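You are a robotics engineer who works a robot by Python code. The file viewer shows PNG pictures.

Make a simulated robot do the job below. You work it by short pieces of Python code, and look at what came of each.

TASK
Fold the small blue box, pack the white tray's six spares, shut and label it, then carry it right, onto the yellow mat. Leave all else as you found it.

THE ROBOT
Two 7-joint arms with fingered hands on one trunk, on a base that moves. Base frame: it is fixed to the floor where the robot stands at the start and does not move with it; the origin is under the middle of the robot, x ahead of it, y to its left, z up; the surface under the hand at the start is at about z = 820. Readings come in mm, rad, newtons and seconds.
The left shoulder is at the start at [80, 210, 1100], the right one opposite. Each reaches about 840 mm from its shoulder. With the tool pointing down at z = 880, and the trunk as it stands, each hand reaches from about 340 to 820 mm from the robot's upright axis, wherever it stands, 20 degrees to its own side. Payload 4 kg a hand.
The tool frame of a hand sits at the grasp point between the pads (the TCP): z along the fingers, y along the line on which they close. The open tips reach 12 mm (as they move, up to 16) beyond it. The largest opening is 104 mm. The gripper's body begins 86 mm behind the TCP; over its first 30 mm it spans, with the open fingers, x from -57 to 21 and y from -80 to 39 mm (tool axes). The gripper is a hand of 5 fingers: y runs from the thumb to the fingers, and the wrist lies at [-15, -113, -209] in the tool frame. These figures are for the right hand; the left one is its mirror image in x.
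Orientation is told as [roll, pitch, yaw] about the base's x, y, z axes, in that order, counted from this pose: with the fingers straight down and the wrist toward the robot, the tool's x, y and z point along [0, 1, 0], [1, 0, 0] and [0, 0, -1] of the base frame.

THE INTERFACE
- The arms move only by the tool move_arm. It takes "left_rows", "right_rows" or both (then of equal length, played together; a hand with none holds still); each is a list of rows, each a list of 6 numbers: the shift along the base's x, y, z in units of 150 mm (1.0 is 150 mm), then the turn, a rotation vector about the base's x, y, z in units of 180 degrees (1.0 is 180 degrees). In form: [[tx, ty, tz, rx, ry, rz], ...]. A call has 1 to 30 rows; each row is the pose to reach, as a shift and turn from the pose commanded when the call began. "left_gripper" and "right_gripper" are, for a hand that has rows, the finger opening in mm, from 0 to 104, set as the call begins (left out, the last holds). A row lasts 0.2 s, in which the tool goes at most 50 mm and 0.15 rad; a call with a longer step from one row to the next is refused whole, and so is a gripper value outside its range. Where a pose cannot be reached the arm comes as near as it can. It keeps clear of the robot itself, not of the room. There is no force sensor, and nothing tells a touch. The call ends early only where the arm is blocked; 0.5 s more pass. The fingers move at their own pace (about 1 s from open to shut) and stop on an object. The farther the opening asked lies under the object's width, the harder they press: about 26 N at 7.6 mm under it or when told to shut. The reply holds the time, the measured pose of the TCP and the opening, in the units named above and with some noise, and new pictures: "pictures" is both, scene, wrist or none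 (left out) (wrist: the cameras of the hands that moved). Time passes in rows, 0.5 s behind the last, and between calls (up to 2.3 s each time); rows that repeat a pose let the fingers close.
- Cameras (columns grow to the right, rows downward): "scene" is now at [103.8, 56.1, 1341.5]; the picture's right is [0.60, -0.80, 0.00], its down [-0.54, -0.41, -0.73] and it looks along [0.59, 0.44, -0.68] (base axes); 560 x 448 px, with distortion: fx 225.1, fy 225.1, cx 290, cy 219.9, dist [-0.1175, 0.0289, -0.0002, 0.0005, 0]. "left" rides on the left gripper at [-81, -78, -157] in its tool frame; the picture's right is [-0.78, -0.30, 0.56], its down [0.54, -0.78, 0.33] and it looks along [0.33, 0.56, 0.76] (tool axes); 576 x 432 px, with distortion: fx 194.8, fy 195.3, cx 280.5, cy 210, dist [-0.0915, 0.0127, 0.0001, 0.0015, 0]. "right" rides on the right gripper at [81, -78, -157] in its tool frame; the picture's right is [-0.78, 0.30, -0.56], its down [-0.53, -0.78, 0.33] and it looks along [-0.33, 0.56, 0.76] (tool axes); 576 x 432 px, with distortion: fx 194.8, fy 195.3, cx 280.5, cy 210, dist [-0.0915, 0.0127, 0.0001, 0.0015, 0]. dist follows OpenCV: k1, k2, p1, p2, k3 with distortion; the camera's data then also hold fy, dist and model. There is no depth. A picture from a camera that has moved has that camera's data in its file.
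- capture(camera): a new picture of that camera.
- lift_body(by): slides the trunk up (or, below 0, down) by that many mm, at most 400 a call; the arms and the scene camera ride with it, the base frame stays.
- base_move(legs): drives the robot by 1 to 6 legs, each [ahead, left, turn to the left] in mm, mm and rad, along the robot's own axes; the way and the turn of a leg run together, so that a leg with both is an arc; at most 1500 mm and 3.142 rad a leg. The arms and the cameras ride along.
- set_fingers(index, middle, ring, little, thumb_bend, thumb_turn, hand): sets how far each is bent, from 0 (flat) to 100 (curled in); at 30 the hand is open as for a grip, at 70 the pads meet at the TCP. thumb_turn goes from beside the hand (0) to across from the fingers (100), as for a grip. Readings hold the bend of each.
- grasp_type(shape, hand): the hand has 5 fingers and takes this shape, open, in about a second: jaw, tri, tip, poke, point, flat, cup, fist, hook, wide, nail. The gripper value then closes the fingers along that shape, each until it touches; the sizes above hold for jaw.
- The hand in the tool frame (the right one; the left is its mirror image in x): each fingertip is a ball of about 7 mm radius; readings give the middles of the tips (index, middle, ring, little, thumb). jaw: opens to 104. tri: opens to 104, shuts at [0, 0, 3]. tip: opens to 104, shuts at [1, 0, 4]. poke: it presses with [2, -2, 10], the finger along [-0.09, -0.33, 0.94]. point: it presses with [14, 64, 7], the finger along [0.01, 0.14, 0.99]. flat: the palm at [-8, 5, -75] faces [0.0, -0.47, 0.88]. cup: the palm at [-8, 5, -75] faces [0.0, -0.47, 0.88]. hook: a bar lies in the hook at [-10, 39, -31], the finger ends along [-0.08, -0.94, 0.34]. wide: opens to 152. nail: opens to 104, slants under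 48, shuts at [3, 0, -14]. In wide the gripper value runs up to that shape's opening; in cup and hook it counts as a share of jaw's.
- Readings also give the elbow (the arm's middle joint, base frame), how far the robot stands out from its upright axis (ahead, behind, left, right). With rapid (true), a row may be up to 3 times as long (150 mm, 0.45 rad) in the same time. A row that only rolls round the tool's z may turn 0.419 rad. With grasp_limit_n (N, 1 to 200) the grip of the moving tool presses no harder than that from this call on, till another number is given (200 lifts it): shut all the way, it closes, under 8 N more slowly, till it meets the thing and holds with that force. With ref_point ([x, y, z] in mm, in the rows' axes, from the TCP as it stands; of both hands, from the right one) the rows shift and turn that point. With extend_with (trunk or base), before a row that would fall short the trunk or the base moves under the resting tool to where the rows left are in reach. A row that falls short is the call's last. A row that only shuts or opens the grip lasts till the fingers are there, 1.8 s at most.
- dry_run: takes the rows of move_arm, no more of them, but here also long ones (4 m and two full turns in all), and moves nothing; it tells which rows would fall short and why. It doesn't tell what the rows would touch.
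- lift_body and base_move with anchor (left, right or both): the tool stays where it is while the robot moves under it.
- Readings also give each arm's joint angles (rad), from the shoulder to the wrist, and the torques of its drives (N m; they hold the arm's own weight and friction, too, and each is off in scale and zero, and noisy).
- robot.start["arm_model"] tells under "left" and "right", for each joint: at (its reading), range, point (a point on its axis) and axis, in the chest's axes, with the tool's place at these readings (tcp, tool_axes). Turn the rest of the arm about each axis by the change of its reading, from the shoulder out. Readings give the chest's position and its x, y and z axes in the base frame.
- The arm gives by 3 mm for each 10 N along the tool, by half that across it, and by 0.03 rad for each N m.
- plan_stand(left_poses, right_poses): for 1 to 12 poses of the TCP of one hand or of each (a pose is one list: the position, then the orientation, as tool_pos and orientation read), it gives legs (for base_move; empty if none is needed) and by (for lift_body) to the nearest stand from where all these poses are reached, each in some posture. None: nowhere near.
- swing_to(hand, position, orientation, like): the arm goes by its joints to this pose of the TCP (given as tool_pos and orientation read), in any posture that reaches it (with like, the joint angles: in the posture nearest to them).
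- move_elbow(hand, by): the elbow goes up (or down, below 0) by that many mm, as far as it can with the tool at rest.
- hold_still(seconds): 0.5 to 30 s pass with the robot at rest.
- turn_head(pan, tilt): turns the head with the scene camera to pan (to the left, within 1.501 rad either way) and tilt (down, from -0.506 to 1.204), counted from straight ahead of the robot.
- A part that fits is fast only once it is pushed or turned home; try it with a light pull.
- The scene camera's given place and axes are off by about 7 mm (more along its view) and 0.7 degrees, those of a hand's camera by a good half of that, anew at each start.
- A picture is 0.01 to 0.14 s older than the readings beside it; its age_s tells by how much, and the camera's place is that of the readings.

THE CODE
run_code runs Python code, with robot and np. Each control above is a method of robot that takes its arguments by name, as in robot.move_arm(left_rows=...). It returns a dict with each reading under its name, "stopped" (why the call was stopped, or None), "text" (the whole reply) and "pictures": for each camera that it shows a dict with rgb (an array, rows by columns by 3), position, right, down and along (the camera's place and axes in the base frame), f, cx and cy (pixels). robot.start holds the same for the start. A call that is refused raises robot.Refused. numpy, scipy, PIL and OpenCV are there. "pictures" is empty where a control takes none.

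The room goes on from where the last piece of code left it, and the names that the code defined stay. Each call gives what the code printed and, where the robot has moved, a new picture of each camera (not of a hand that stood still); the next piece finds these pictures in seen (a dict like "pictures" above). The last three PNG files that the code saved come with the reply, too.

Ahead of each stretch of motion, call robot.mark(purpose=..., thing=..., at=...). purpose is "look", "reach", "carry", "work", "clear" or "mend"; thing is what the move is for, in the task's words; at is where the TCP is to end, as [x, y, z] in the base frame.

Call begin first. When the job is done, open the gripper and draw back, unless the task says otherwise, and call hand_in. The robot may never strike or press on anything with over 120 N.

Request:
begin()

```text
The code runs in /workdir/runs/start0.
time_s: 0.0
left_tool_pos: [349.4, 463.8, 989.3]
left_orientation: [-0.003, 0.002, 0.001]
left_finger_gap: 103.5
left_shape: jaw
left_bend: [30.0, 30.0, 30.0, 30.0, 30.0, 97.0]
left_fingertips: [[-6.0, 58.1, 3.1], [11.1, 59.1, 3.6], [28.6, 60.0, 0.1], [42.8, 57.1, -19.0], [0.1, -58.9, 2.7]]
left_joint angles: [1.449, 1.028, -0.478, 1.876, 1.157, -2.012, -0.14]
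left_joint torques: [0.41, 11.4, 2.19, 1.53, 0.23, 0.74, -0.15]
left_elbow: [102.4, 456.5, 930.5]
right_tool_pos: [420.3, 80.5, 1014.5]
right_orientation: [-0.002, 0.0, 0.001]
right_finger_gap: 103.5
right_shape: jaw
right_bend: [30.0, 30.0, 30.0, 30.0, 30.0, 97.0]
right_fingertips: [[5.7, 58.7, 4.0], [-10.7, 59.6, 3.8], [-28.2, 58.6, -0.4], [-43.0, 57.3, -18.1], [0.5, -58.9, 1.8]]
right_joint angles: [-1.168, 1.129, 0.368, 1.66, -0.958, -2.012, 0.168]
right_joint torques: [0.22, 11.73, -1.15, 2.22, 0.0, 0.92, 0.06]
right_elbow: [179.4, 39.3, 955.4]
trunk travel left (down, up): [-475.0, 365.0]
robot x, y, heading: [-1.1, 0.1, -0.002]
stands out: [497.0, 270.0, 529.0, 293.0]
chest position: [1.9, 1.9, 1099.9]
chest axes: [[1.0, 0.0, -0.0017], [0.0, 1.0, -0.0021], [0.0017, 0.0021, 1.0]]
head pan, tilt: [0.641, 0.744]
at 0 s; pictures: scene, right, left
```

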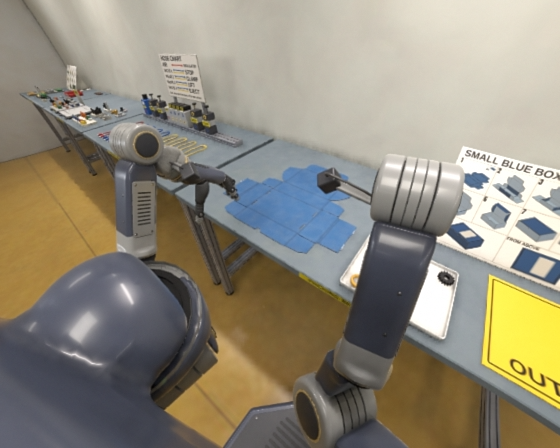

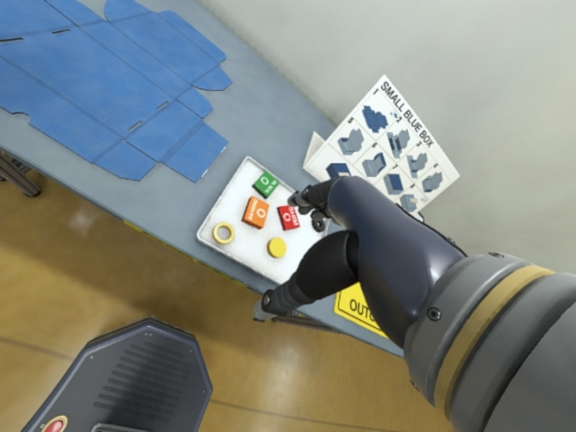

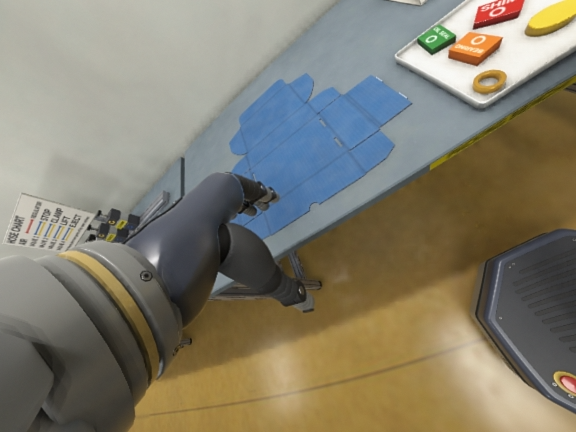

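```python
import cv2, numpy as np
from PIL import Image
print(robot.start.keys())
for k,v in robot.start['pictures'].items():
    print(k,{a:b for a,b in v.items() if a!='rgb'})
print(robot.start['arm_model'])
print(robot.start['text'])
def up(p,name,box=None,s=3):
    im=p['rgb'] if isinstance(p,dict) else p
    if box is not None:
        im=im[box[1]:box[3],box[0]:box[2]]
    im=cv2.resize(im,None,fx=s,fy=s,interpolation=cv2.INTER_CUBIC)
    Image.fromarray(im).save(name)
P=robot.start['pictures']
up(P['right'],'a.png',(290,60,470,240),6)
up(P['scene'],'b.png',(200,120,560,400),4)
up(P['right'],'c.png',(0,0,350,300),4)
```

```text
dict_keys(['stopped', 'text', 'time_s', 'left_tool_pos', 'left_orientation', 'left_finger_gap', 'left_shape', 'left_bend', 'left_fingertips', 'left_joint angles', 'left_joint torques', 'left_elbow', 'right_tool_pos', 'right_orientation', 'right_finger_gap', 'right_shape', 'right_bend', 'right_fingertips', 'right_joint angles', 'right_joint torques', 'right_elbow', 'trunk travel left (down, up)', 'robot x, y, heading', 'stands out', 'chest position', 'chest axes', 'head pan, tilt', 'pictures', 'arm_model'])
scene {'position': array([ 103.8,   56.1, 1341.5]), 'right': array([ 5.978e-01, -8.016e-01,  6.000e-04]), 'down': array([-0.5441, -0.4064, -0.734 ]), 'along': array([ 0.5887,  0.4385, -0.6791]), 'f': 225.1, 'cx': 290.0, 'cy': 219.9, 'fy': 225.1, 'dist': array([-0.1175,  0.0289, -0.0002,  0.0005,  0.    ]), 'model': 'radial', 'age_s': 0.033}
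right {'position': array([ 341.9,  159.4, 1172.9]), 'right': array([ 0.2959, -0.7763,  0.5566]), 'down': array([-0.7771, -0.5344, -0.3322]), 'along': array([ 0.5554, -0.3343, -0.7615]), 'f': 194.8, 'cx': 280.5, 'cy': 210.0, 'fy': 195.3, 'dist': array([-0.0915,  0.0127,  0.0001,  0.0015,  0.    ]), 'model': 'radial', 'age_s': 0.043}
left {'position': array([ 269.5,  382.5, 1146.4]), 'right': array([-0.2957, -0.7766, -0.5564]), 'down': array([-0.7774,  0.5341, -0.3323]), 'along': array([ 0.5552,  0.3344, -0.7616]), 'f': 194.8, 'cx': 280.5, 'cy': 210.0, 'fy': 195.3, 'dist': array([-0.0915,  0.0127,  0.0001,  0.0015,  0.    ]), 'model': 'radial', 'age_s': 0.041}
{'left': {'at': [1.44915, 1.02817, -0.4777, 1.87623, 1.15663, -2.01271, -0.13998], 'range': [[-1.8675, 1.8675], [-1.15192, 2.16421], [-2.56563, 2.56563], [0.03491, 2.56563], [-2.86234, 2.86234], [-2.00713, 2.00713], [-3.00197, 3.00197]], 'point': [[78.0, 207.6, 70.7], [78.1, 207.7, 0.7], [87.6, 284.3, -45.6], [99.3, 455.1, -168.9], [138.0, 448.3, -79.0], [230.9, 473.5, 100.8], [273.2, 473.6, 45.0]], 'axis': [[-0.0017, -0.0021, 1.0], [0.9926, -0.1214, 0.0014], [-0.1048, -0.8511, 0.5144], [0.8534, -0.3426, -0.393], [-0.4555, -0.1234, -0.8816], [0.1113, -0.9905, 0.0811], [-0.6036, -0.0026, 0.7973]], 'slides': [False, False, False, False, False, False, False], 'tcp': [344.9, 459.1, -108.2], 'tool_axes': [[0.0, 1.0, 0.0032], [1.0, 0.0, 0.0023], [0.0023, 0.0032, -1.0]]}, 'right': {'at': [-1.16693, 1.12905, 0.36826, 1.66016, -0.95801, -2.01236, 0.16773], 'range': [[-1.8675, 1.8675], [-1.15192, 2.16421], [-2.56563, 2.56563], [0.03491, 2.56563], [-2.86234, 2.86234], [-2.00713, 2.00713], [-3.00197, 3.00197]], 'point': [[78.0, -212.4, 69.8], [78.1, -212.3, -0.2], [110.2, -137.4, -38.5], [175.2, 32.9, -144.6], [210.7, 30.1, -53.3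], [303.0, 60.4, 126.1], [345.3, 60.6, 70.3]], 'axis': [[0.0017, 0.0021, -1.0], [0.9195, -0.393, 0.0008], [0.356, 0.8322, -0.4251], [0.7979, -0.5075, -0.3252], [0.4526, 0.1482, 0.8793], [0.1333, -0.9863, 0.0977], [0.6036, 0.0026, -0.7973]], 'slides': [False, False, False, False, False, False, False], 'tcp': [417.0, 76.1, -82.8], 'tool_axes': [[-0.0002, 1.0, 0.0032], [1.0, 0.0001, 0.0023], [0.0023, 0.0032, -1.0]]}}
time_s: 0.0
left_tool_pos: [349.4, 463.8, 989.3]
left_orientation: [-0.003, 0.002, 0.001]
left_finger_gap: 103.5
left_shape: jaw
left_bend: [30.0, 30.0, 30.0, 30.0, 30.0, 97.0]
left_fingertips: [[-6.0, 58.1, 3.1], [11.1, 59.1, 3.6], [28.6, 60.0, 0.1], [42.8, 57.1, -19.0], [0.1, -58.9, 2.7]]
left_joint angles: [1.449, 1.028, -0.478, 1.876, 1.157, -2.012, -0.14]
left_joint torques: [0.41, 11.4, 2.19, 1.53, 0.23, 0.74, -0.15]
left_elbow: [102.4, 456.5, 930.5]
right_tool_pos: [420.3, 80.5, 1014.5]
right_orientation: [-0.002, 0.0, 0.001]
right_finger_gap: 103.5
right_shape: jaw
right_bend: [30.0, 30.0, 30.0, 30.0, 30.0, 97.0]
right_fingertips: [[5.7, 58.7, 4.0], [-10.7, 59.6, 3.8], [-28.2, 58.6, -0.4], [-43.0, 57.3, -18.1], [0.5, -58.9, 1.8]]
right_joint angles: [-1.168, 1.129, 0.368, 1.66, -0.958, -2.012, 0.168]
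right_joint torques: [0.22, 11.73, -1.15, 2.22, 0.0, 0.92, 0.06]
right_elbow: [179.4, 39.3, 955.4]
trunk travel left (down, up): [-475.0, 365.0]
robot x, y, heading: [-1.1, 0.1, -0.002]
stands out: [497.0, 270.0, 529.0, 293.0]
chest position: [1.9, 1.9, 1099.9]
chest axes: [[1.0, 0.0, -0.0017], [0.0, 1.0, -0.0021], [0.0017, 0.0021, 1.0]]
head pan, tilt: [0.641, 0.744]
at 0 s; pictures: a.png, b.png, c.png
```

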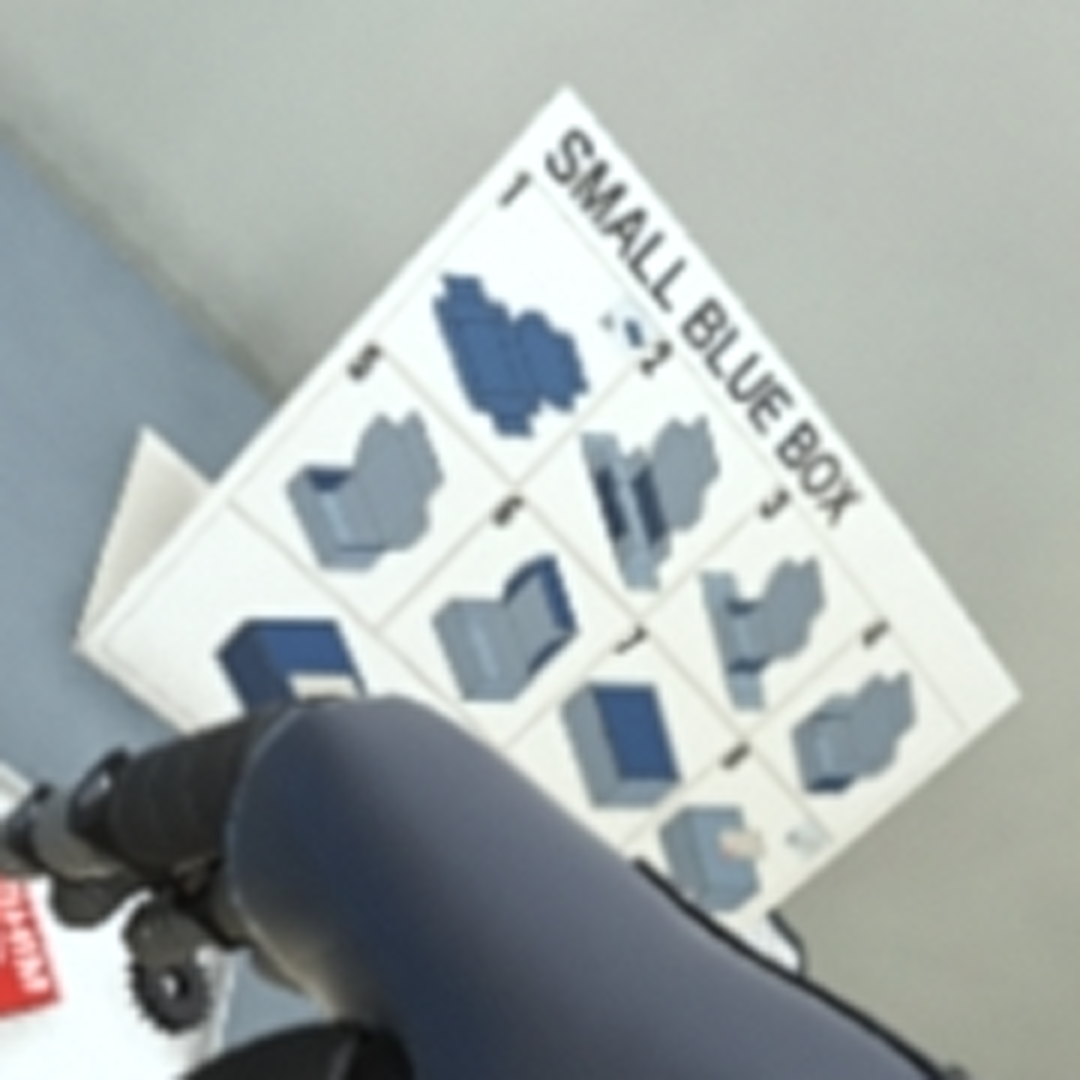

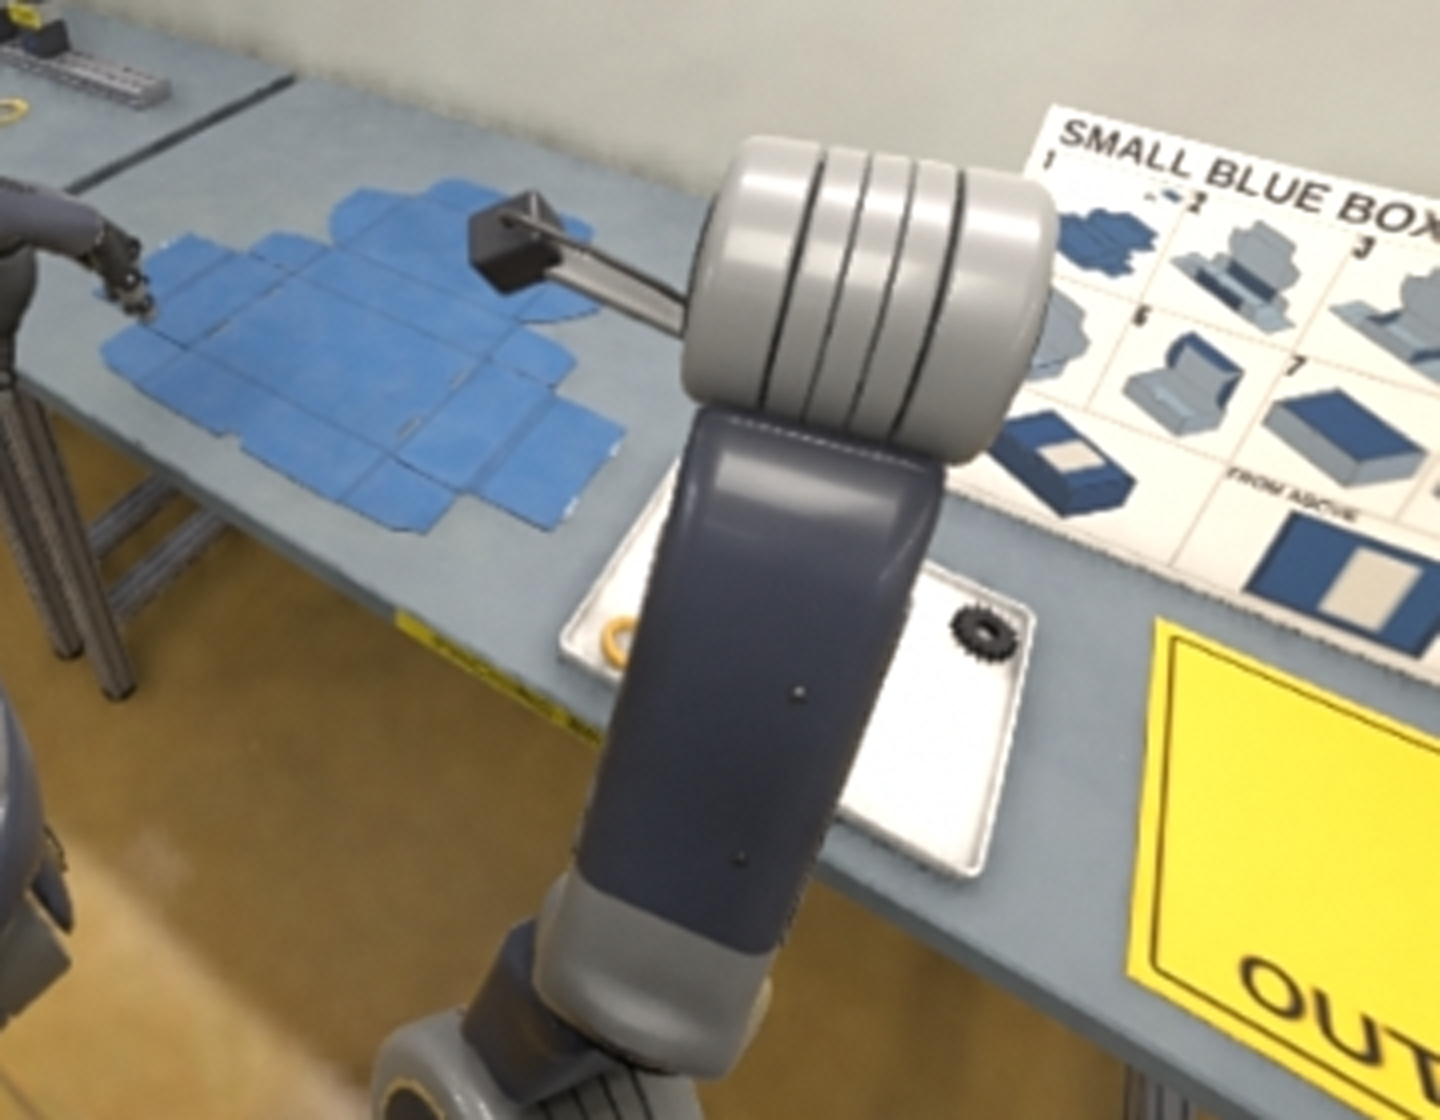

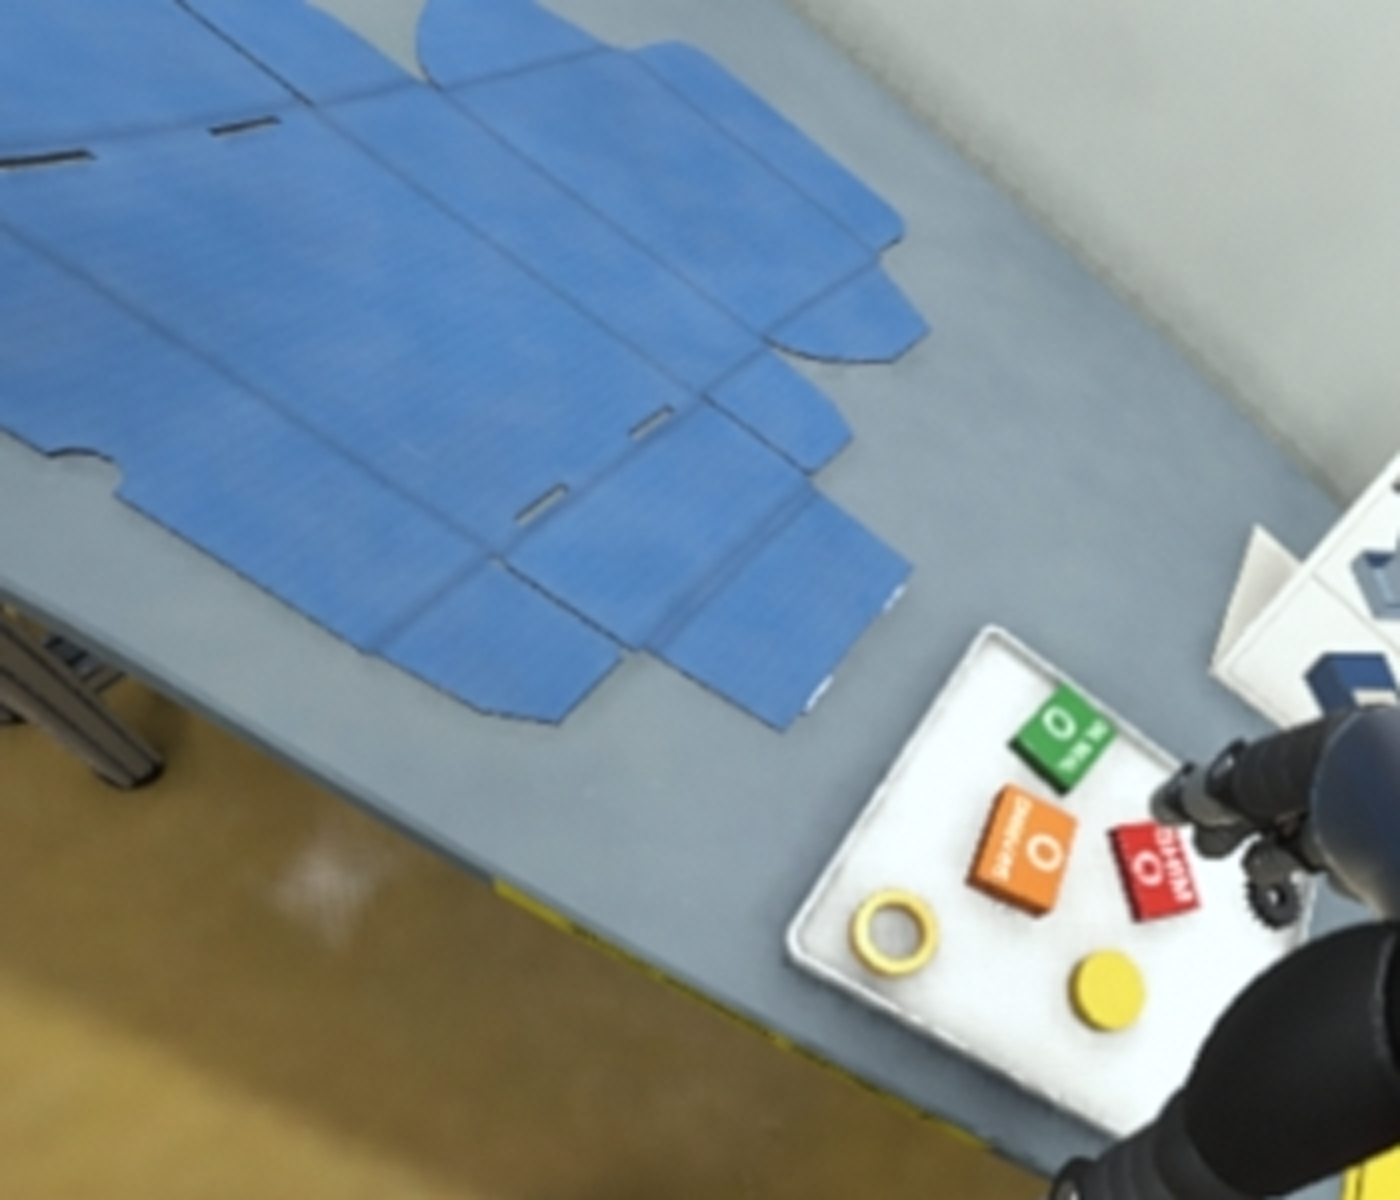

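```python
def proj(p,X):
    X=np.asarray(X,float); d=X-p['position']
    x=d@p['right'];y=d@p['down'];z=d@p['along']
    zz=np.where(z>1e-3,z,np.nan)
    x=x/zz;y=y/zz
    k1,k2,p1,p2,k3=p['dist']; r2=x*x+y*y
    f=1+k1*r2+k2*r2*r2+k3*r2**3
    xd=x*f+2*p1*x*y+p2*(r2+2*x*x); yd=y*f+p1*(r2+2*y*y)+2*p2*x*y
    return np.stack([p['f']*xd+p['cx'],p['fy']*yd+p['cy']],-1)
def ray(p,u,v):
    K=np.array([[p['f'],0,p['cx']],[0,p['fy'],p['cy']],[0,0,1]])
    xy=cv2.undistortPointsIter(np.array([[[u,v]]],float),K,np.array(p['dist'],float),None,None,(cv2.TERM_CRITERIA_COUNT|cv2.TERM_CRITERIA_EPS,100,1e-9))[0,0]
    d=xy[0]*p['right']+xy[1]*p['down']+p['along']
    return d/np.linalg.norm(d)
def onz(p,u,v,z=820):
    d=ray(p,u,v); return p['position']+d*(z-p['position'][2])/d[2]
def ortho(p,x0,x1,y0,y1,z=820,s=2,grid=50,name=None):
    # up = +x, left = +y
    xs=x1-(np.arange(int((x1-x0)*s))+.5)/s; ys=y1-(np.arange(int((y1-y0)*s))+.5)/s
    X,Y=np.meshgrid(xs,ys,indexing='ij')
    uv=proj(p,np.stack([X,Y,np.full_like(X,z)],-1)).astype(np.float32)
    uv=np.nan_to_num(uv,nan=-10)
    im=cv2.remap(p['rgb'],uv[...,0],uv[...,1],cv2.INTER_CUBIC)
    im=np.ascontiguousarray(im)
    if grid:
        ov=im.copy()
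        for x in range(int(np.ceil(x0/grid)*grid),int(x1)+1,grid):
            r=int((x1-x)*s); cv2.line(ov,(0,r),(im.shape[1],r),(255,255,255),1)
        for y in range(int(np.ceil(y0/grid)*grid),int(y1)+1,grid):
            c=int((y1-y)*s); cv2.line(ov,(c,0),(c,im.shape[0]),(255,255,255),1)
        im=cv2.addWeighted(ov,.3,im,.7,0)
        for x in range(int(np.ceil(x0/grid)*grid),int(x1)+1,grid):
            cv2.putText(im,str(x),(2,int((x1-x)*s)-2),0,.45,(255,0,0),1)
        for y in range(int(np.ceil(y0/grid)*grid),int(y1)+1,grid):
            cv2.putText(im,str(y),(int((y1-y)*s)+2,12),0,.45,(255,0,0),1)
    if name: Image.fromarray(im).save(name)
    return im
ortho(P['right'],300,850,-100,750,s=1.7,name='a.png')
ortho(P['left'],300,850,-100,750,s=1.7,name='b.png')
ortho(P['scene'],250,900,-450,750,s=1.3,name='c.png')
```

```text
at 0 s; pictures: a.png, b.png, c.png
```

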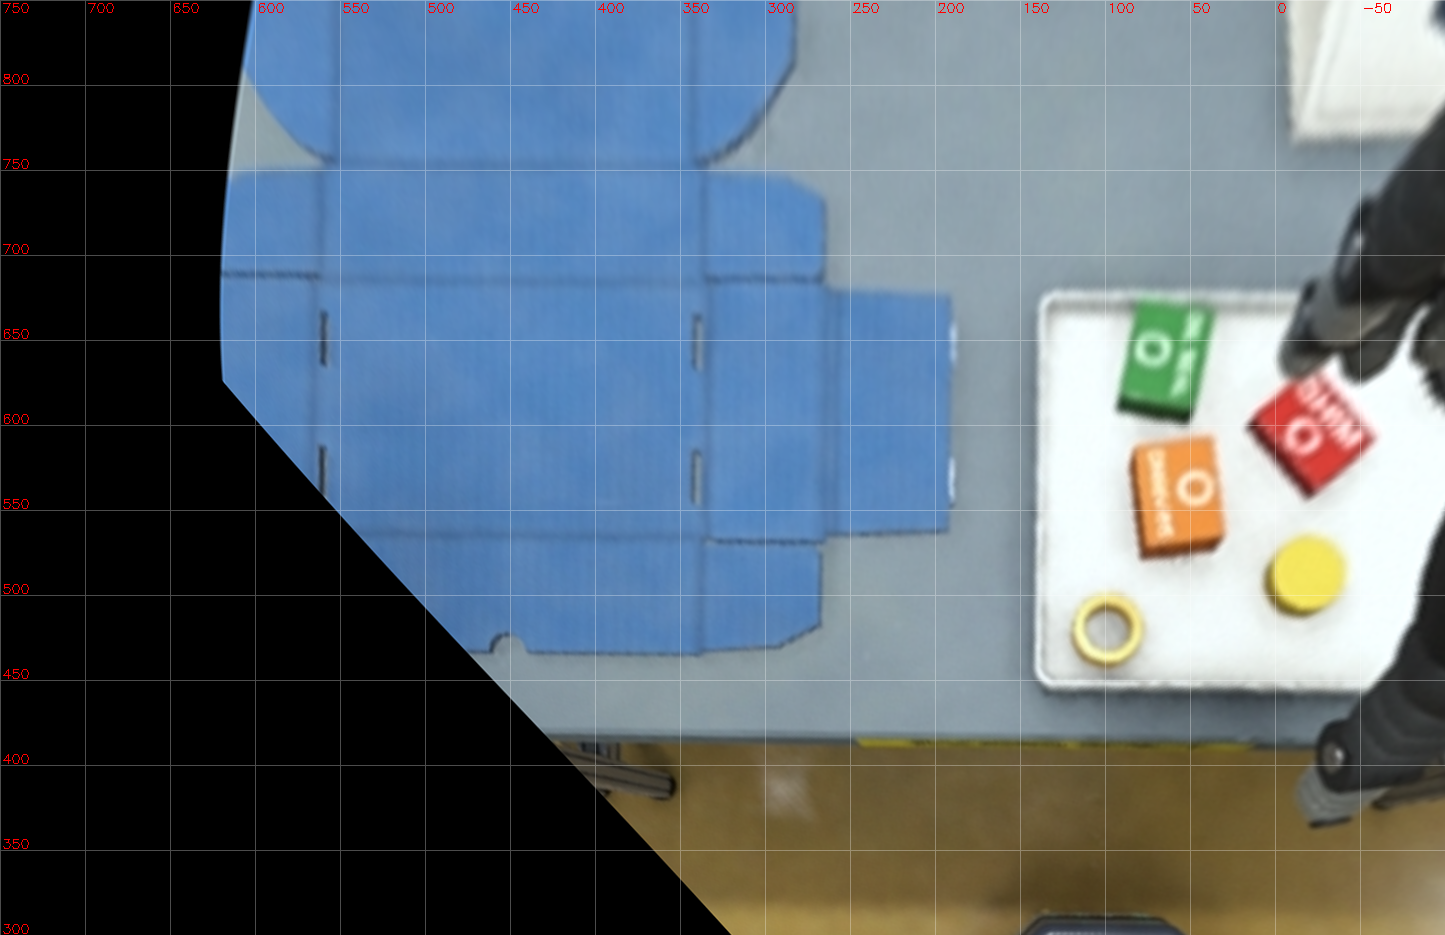

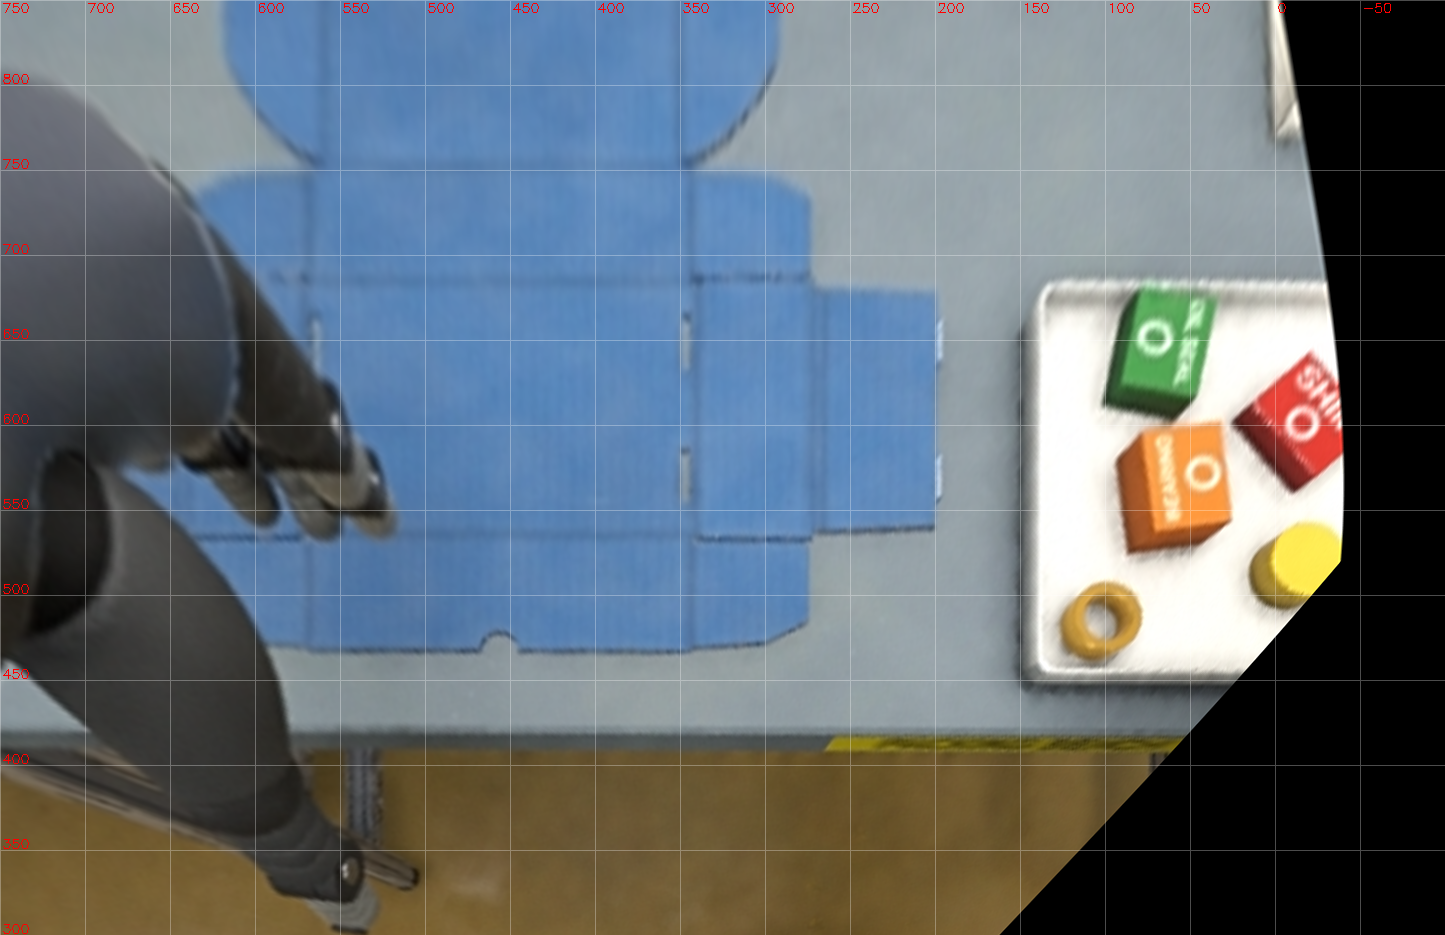

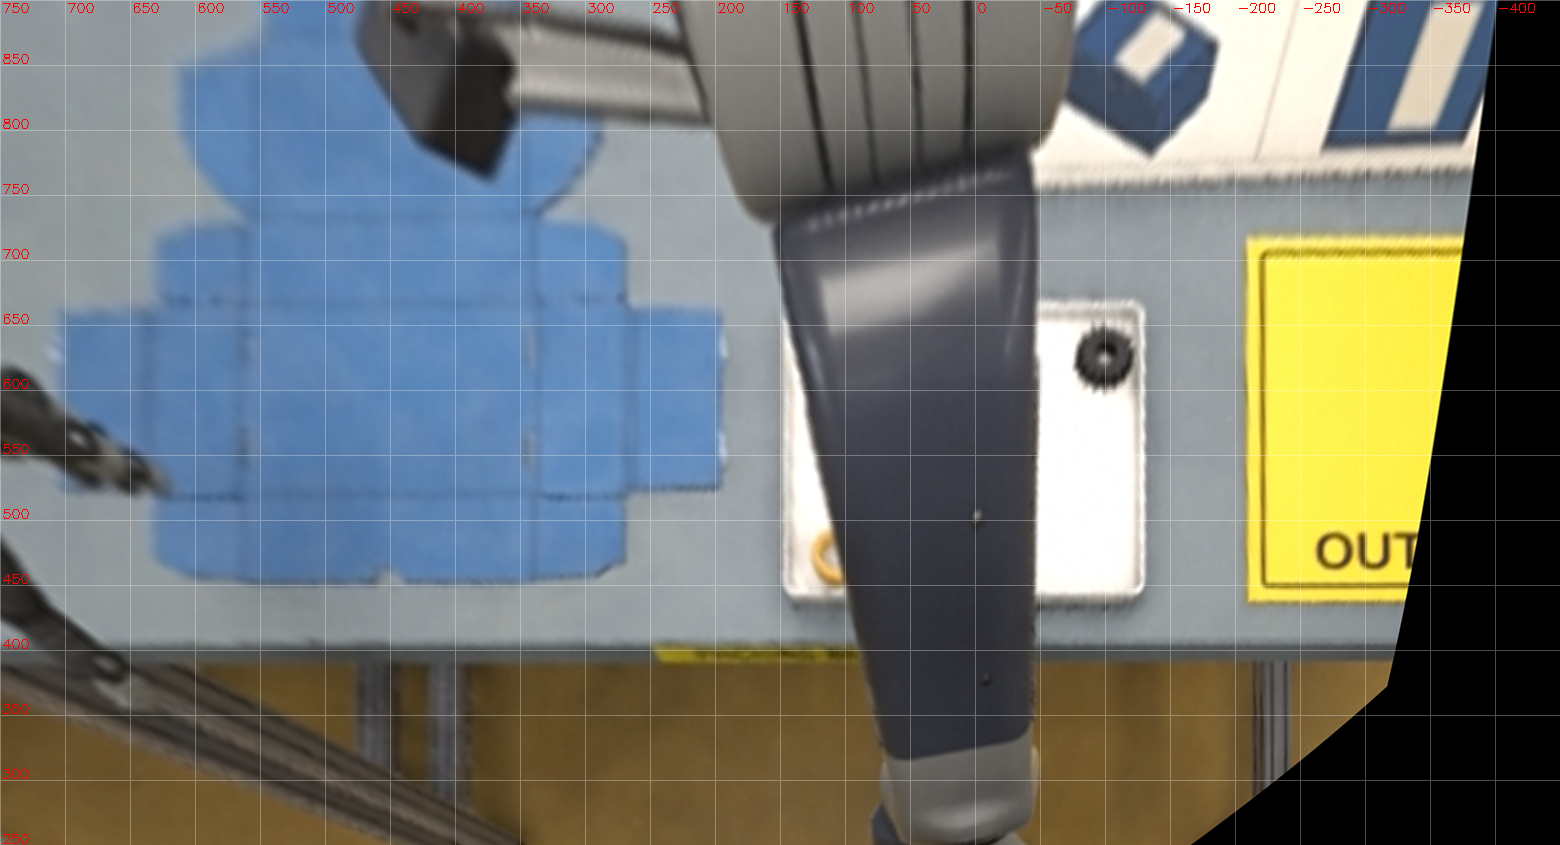

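```python
robot.mark(purpose="look",thing="the label, the instruction card and the yellow mat",at=[420,80,1014])
r=robot.turn_head(pan=-0.45,tilt=0.6)
S1=r['pictures']['scene']
print({a:b for a,b in S1.items() if a!='rgb'})
up(S1,'a.png',None,3)
```

```text
{'position': array([ 118. ,  -38.5, 1354.8]), 'right': array([-0.4344, -0.9007,  0.0026]), 'down': array([-0.5112,  0.2442, -0.8241]), 'along': array([ 0.7416, -0.3593, -0.5665]), 'f': 225.1, 'cx': 290.0, 'cy': 219.9, 'fy': 225.1, 'dist': array([-0.1175,  0.0289, -0.0002,  0.0005,  0.    ]), 'model': 'radial', 'age_s': 0.027}
at 2 s; pictures: scene, a.png
```

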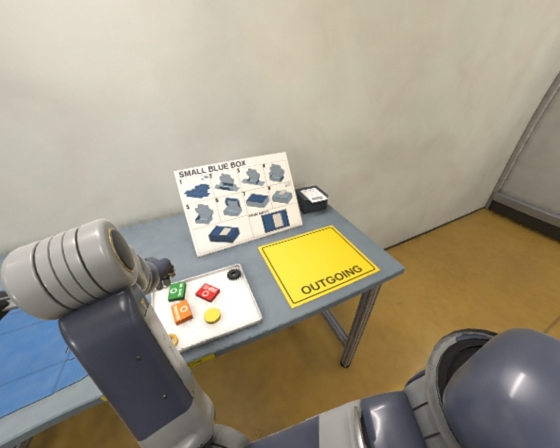

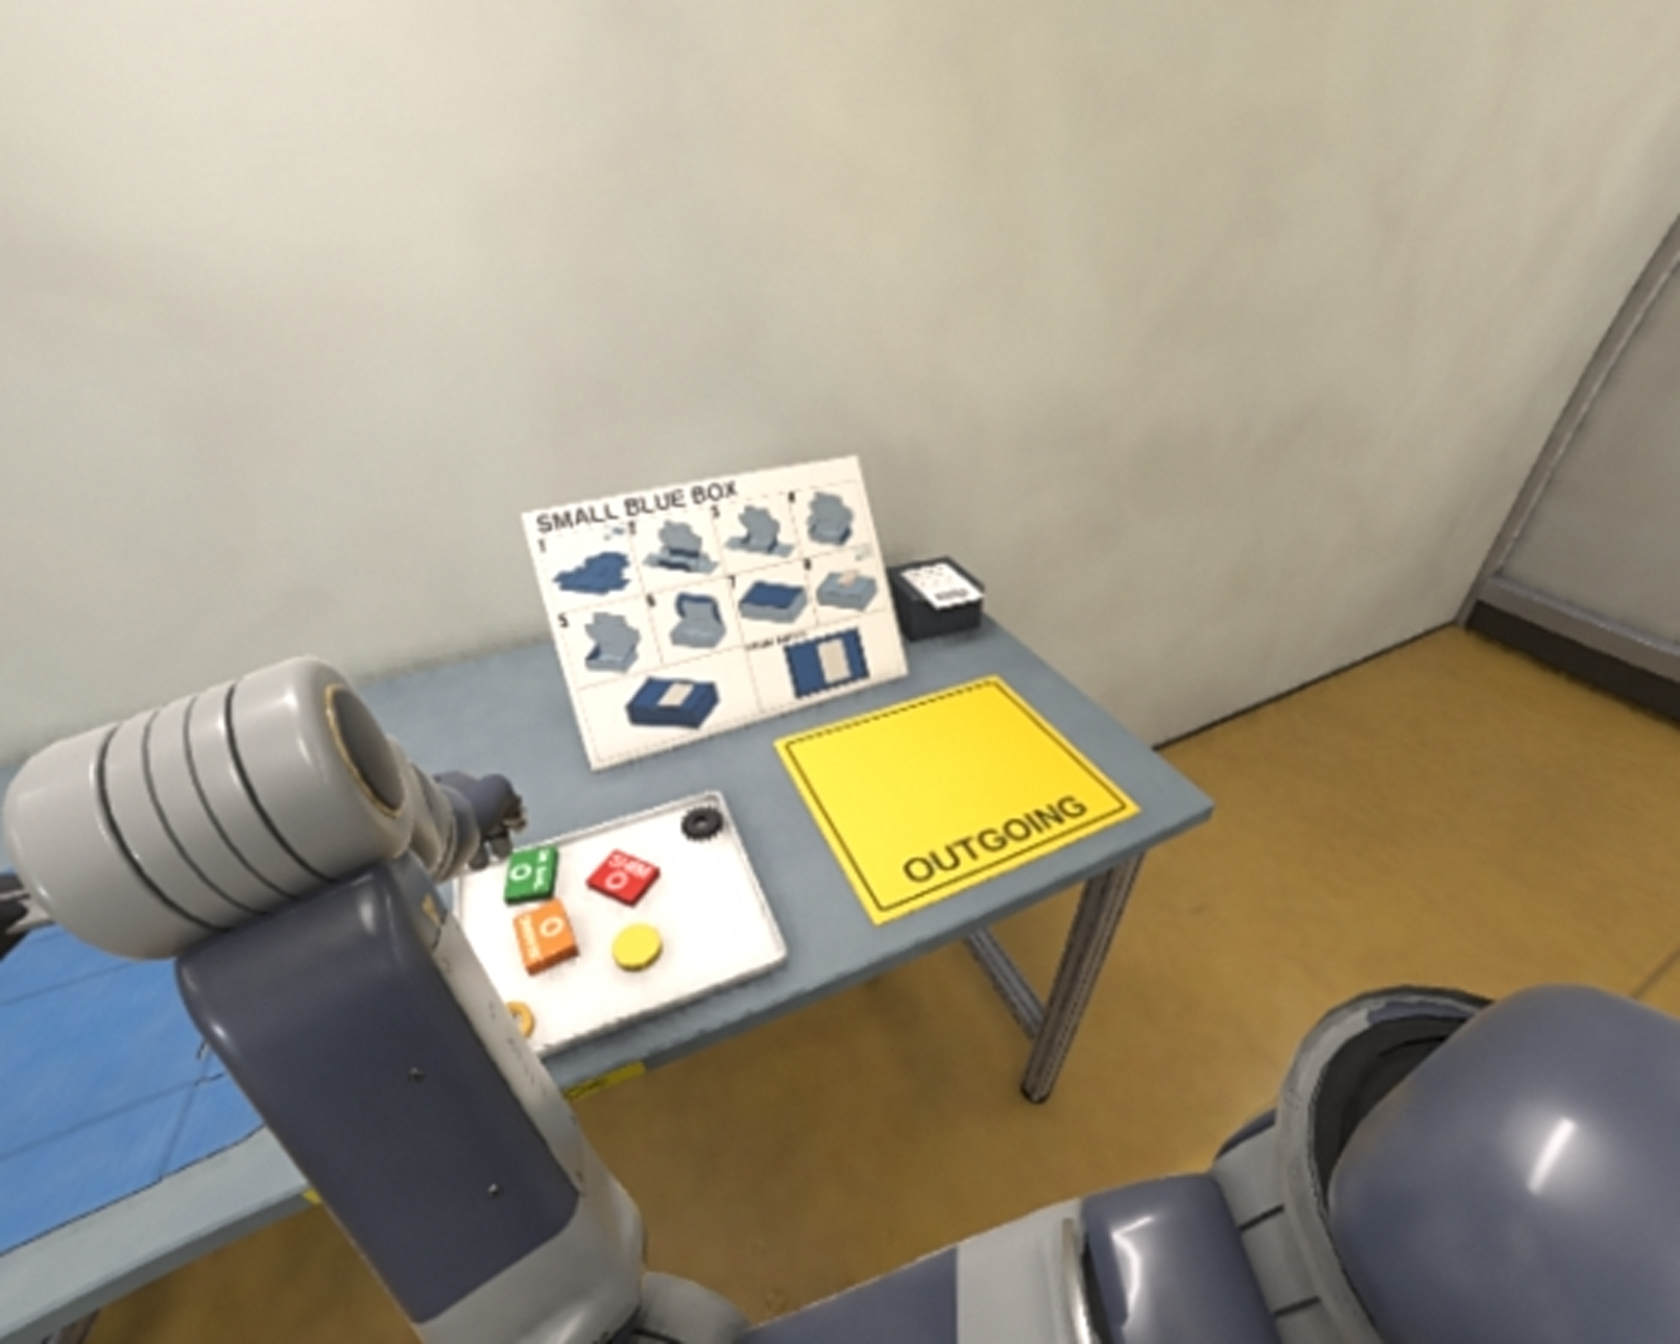

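```python
def cap(cam,n=4):
    ps=[robot.capture(camera=cam)['pictures'][cam] for i in range(n)]
    p=dict(ps[-1]); p['rgb']=np.mean([q['rgb'].astype(float) for q in ps],0).round().astype(np.uint8)
    for k in ('position','right','down','along'):
        p[k]=np.mean([q[k] for q in ps],0)
    return p
S1=cap('scene',4); R0=cap('right',4); L0=cap('left',4)
up(S1,'a.png',(165,140,345,265),8)
ortho(S1,350,1050,-650,200,s=1.6,name='b.png')
ortho(R0,400,1050,150,700,s=2,name='c.png')
```

```text
at 2 s; pictures: a.png, b.png, c.png
```

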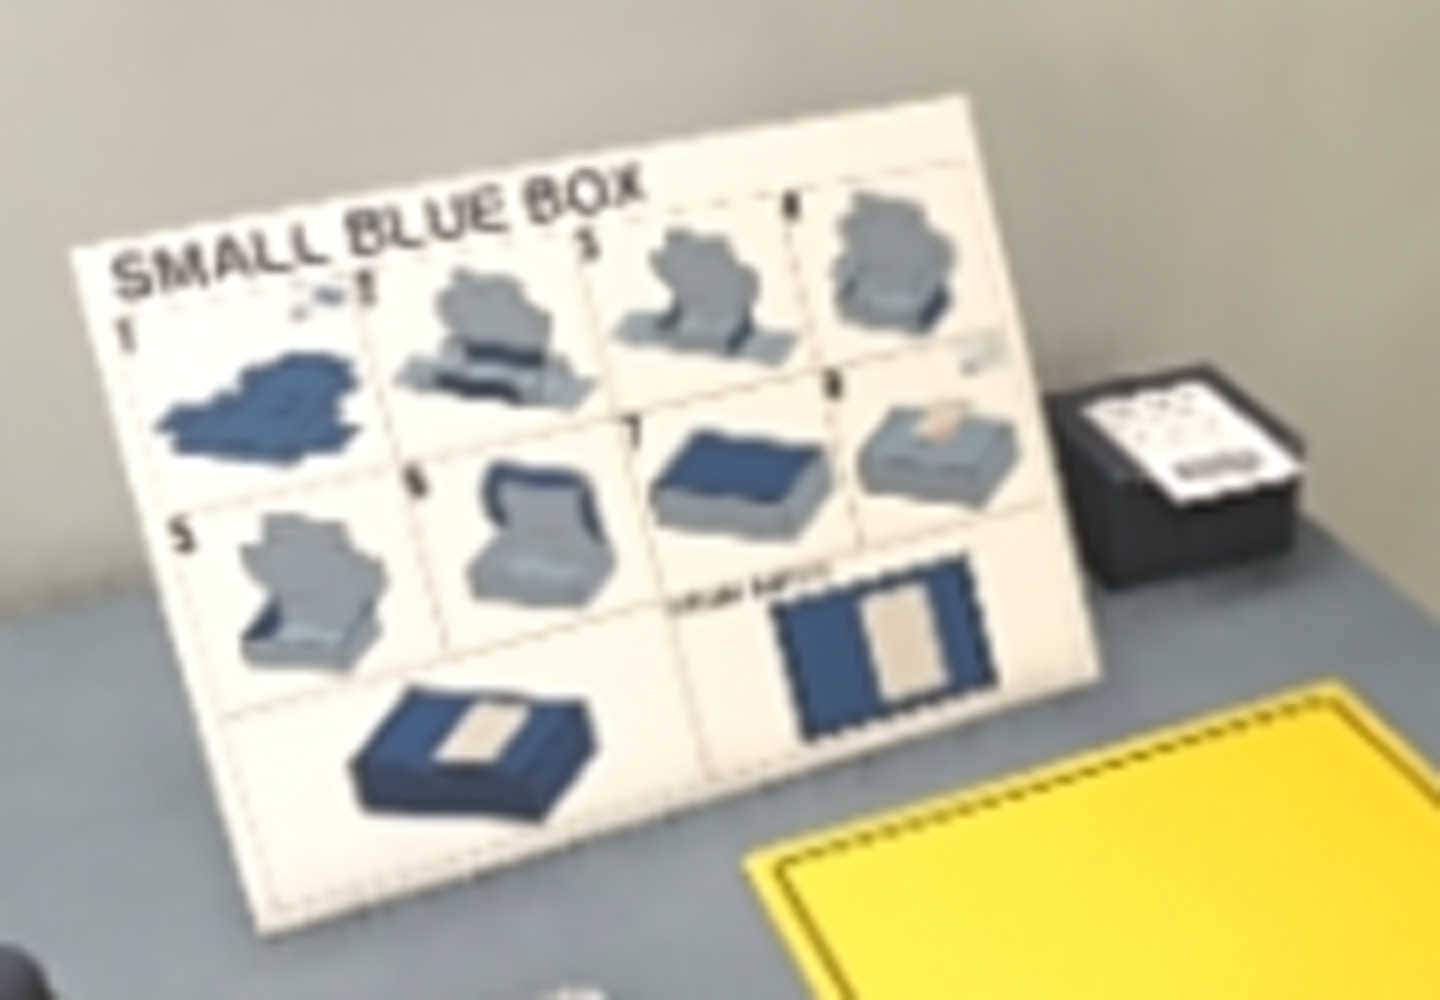

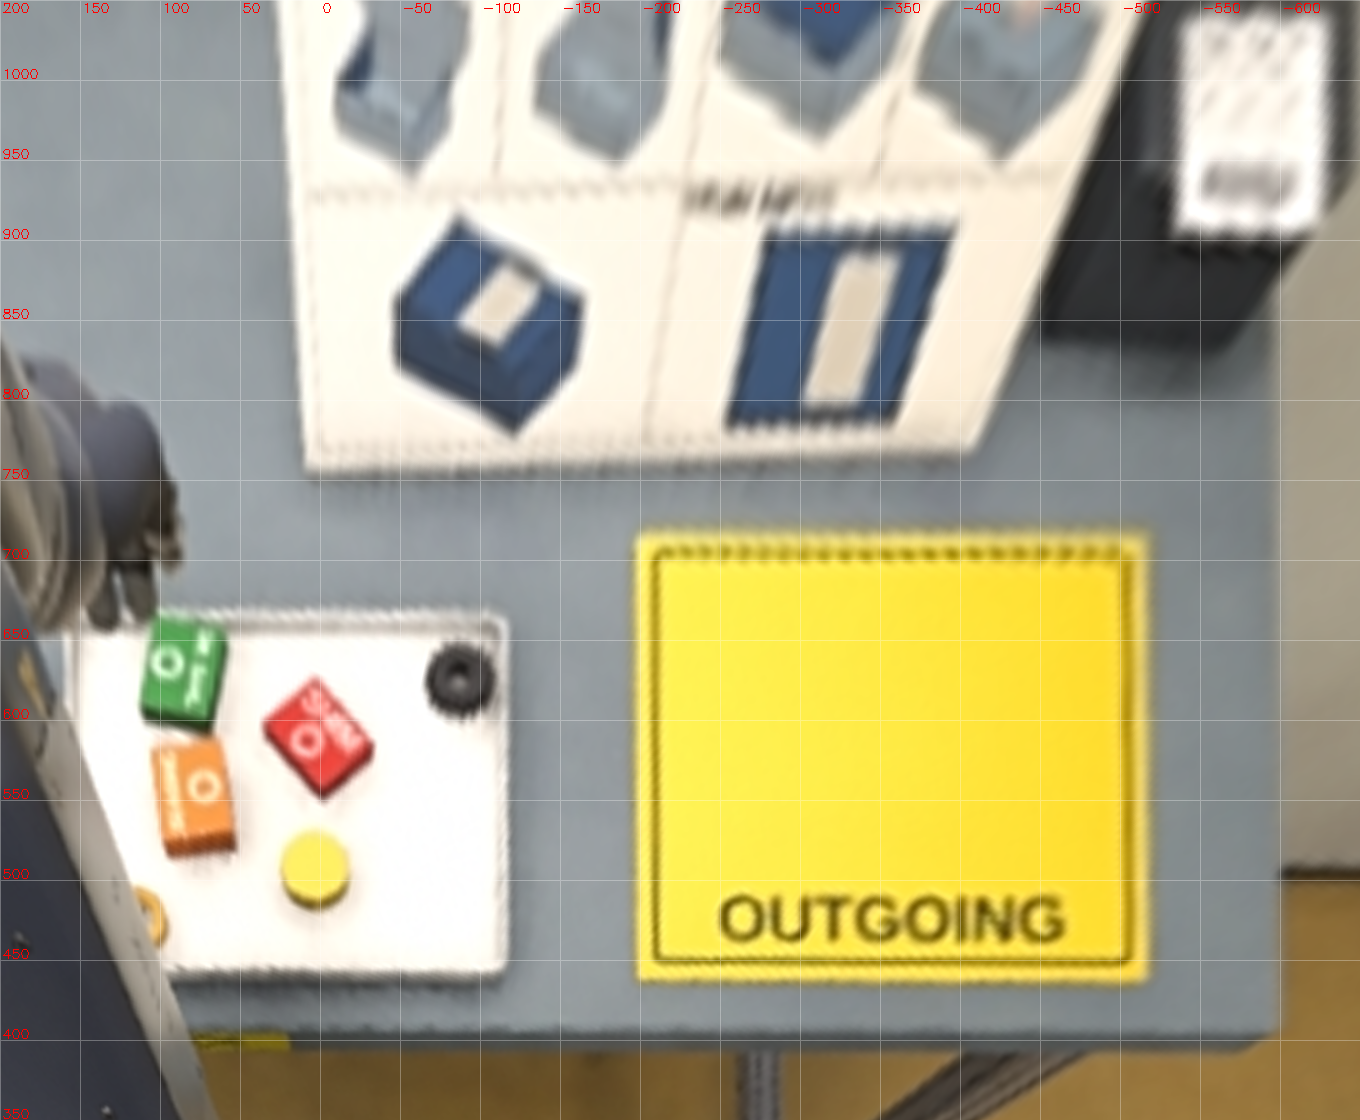

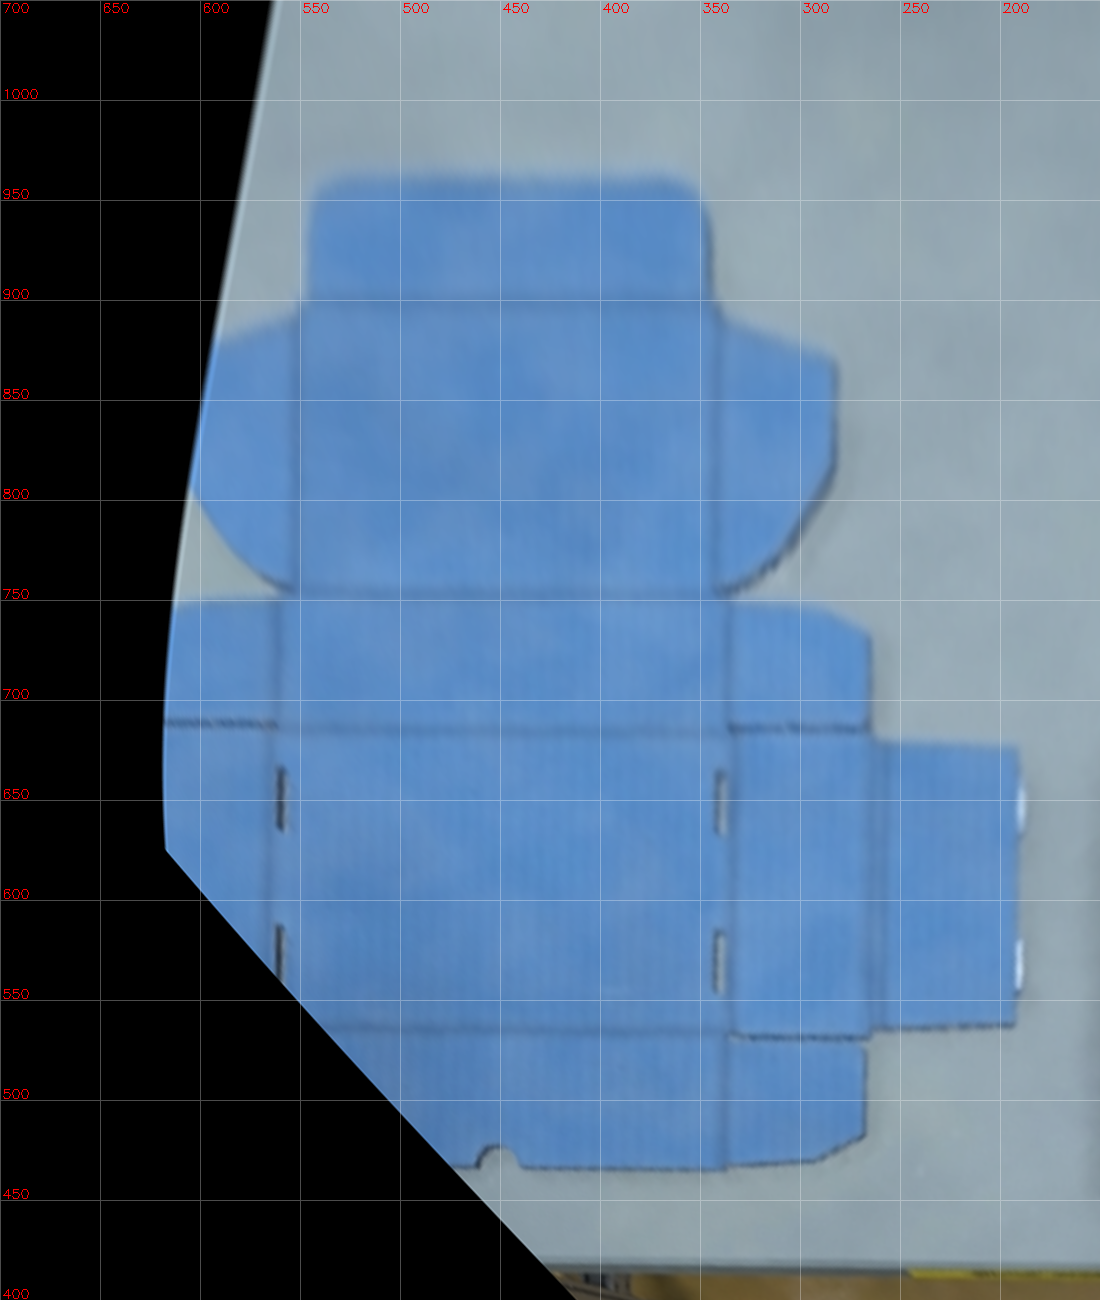

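```python
from scipy.spatial.transform import Rotation as Rot
AM=robot.start['arm_model']
R_DOWN=np.array([[0,1,0],[1,0,0],[0,0,-1.]]).T   # columns: tool x,y,z in base
def o2R(o): return Rot.from_euler('xyz',o).as_matrix()@R_DOWN
def R2o(R): return Rot.from_matrix(R@R_DOWN.T).as_euler('xyz')
def fk(h,q,full=False):
    m=AM[h]; R=np.eye(3); t=np.zeros(3); pts=[];axs=[]
    for i in range(7):
        a=np.array(m['axis'][i]);a=a/np.linalg.norm(a);p=np.array(m['point'][i])
        pts.append(R@p+t);axs.append(R@a)
        Ri=Rot.from_rotvec(a*(q[i]-m['at'][i])).as_matrix()
        t=R@(p-Ri@p)+t; R=R@Ri
    P_=R@np.array(m['tcp'])+t; RR=R@np.array(m['tool_axes']).T
    return (P_,RR,np.array(pts),np.array(axs)) if full else (P_,RR)
for h in('left','right'):
    print(fk(h,robot.start[h+'_joint angles'],True)[2].round())
# card rectification
src=np.array([[70,247],[967,93],[1103,678],[262,937]],np.float32)/8+np.array([165,140],np.float32)-0.5+1/16
K=np.array([[S1['f'],0,S1['cx']],[0,S1['fy'],S1['cy']],[0,0,1]])
a=onz(S1,*src[3]);b=onz(S1,*src[2]);print(a,b)
# card plane: find tilt so that the top edge is as long as the bottom one
ex=(b-a)/np.linalg.norm(b-a)
best=None
for t in np.radians(np.arange(40,90,.5)):
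    back=np.cross([0,0,1],ex); ey=back*np.cos(t)+np.array([0,0,1])*np.sin(t); n=np.cross(ex,ey)
    pp=[]
    for u in src[:2]:
        d=ray(S1,*u); pp.append(S1['position']+d*((a-S1['position'])@n)/(d@n))
    e=abs(np.linalg.norm(pp[1]-pp[0])-np.linalg.norm(b-a))
    if best is None or e<best[0]: best=(e,t,ey,pp)
print(best)
ey=best[2];W=np.linalg.norm(b-a);Hh=(best[3][0]-a)@ey
U,V=np.meshgrid(np.arange(0,W,1/3),np.arange(Hh,0,-1/3))
uv=proj(S1,a+U[...,None]*ex+V[...,None]*ey).astype(np.float32)
Image.fromarray(cv2.remap(S1['rgb'],uv[...,0],uv[...,1],cv2.INTER_CUBIC)).save('a.png')
up(R0,'b.png',(235,160,365,335),7)
up(L0,'c.png',(215,160,345,335),7)
```

```text
[[  78.  208.   71.]
 [  78.  208.    1.]
 [  88.  284.  -46.]
 [  99.  455. -169.]
 [ 138.  448.  -79.]
 [ 231.  474.  101.]
 [ 273.  474.   45.]]
[[  78. -212.   70.]
 [  78. -212.   -0.]
 [ 110. -137.  -39.]
 [ 175.   33. -145.]
 [ 210.   30.  -53.]
 [ 303.   61.  126.]
 [ 345.   61.   70.]]
[754.13782915   8.08237393 820.        ] [ 767.60519279 -409.6761892   820.        ]
(np.float64(0.4339865686487201), np.float64(1.038470904936626), array([0.50727484, 0.01635312, 0.86162916]), [array([ 907.38879186,   12.17929666, 1080.25752388]), array([ 920.15155204, -406.03379424, 1079.03710323])])
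at 2 s; pictures: a.png, b.png, c.png
```

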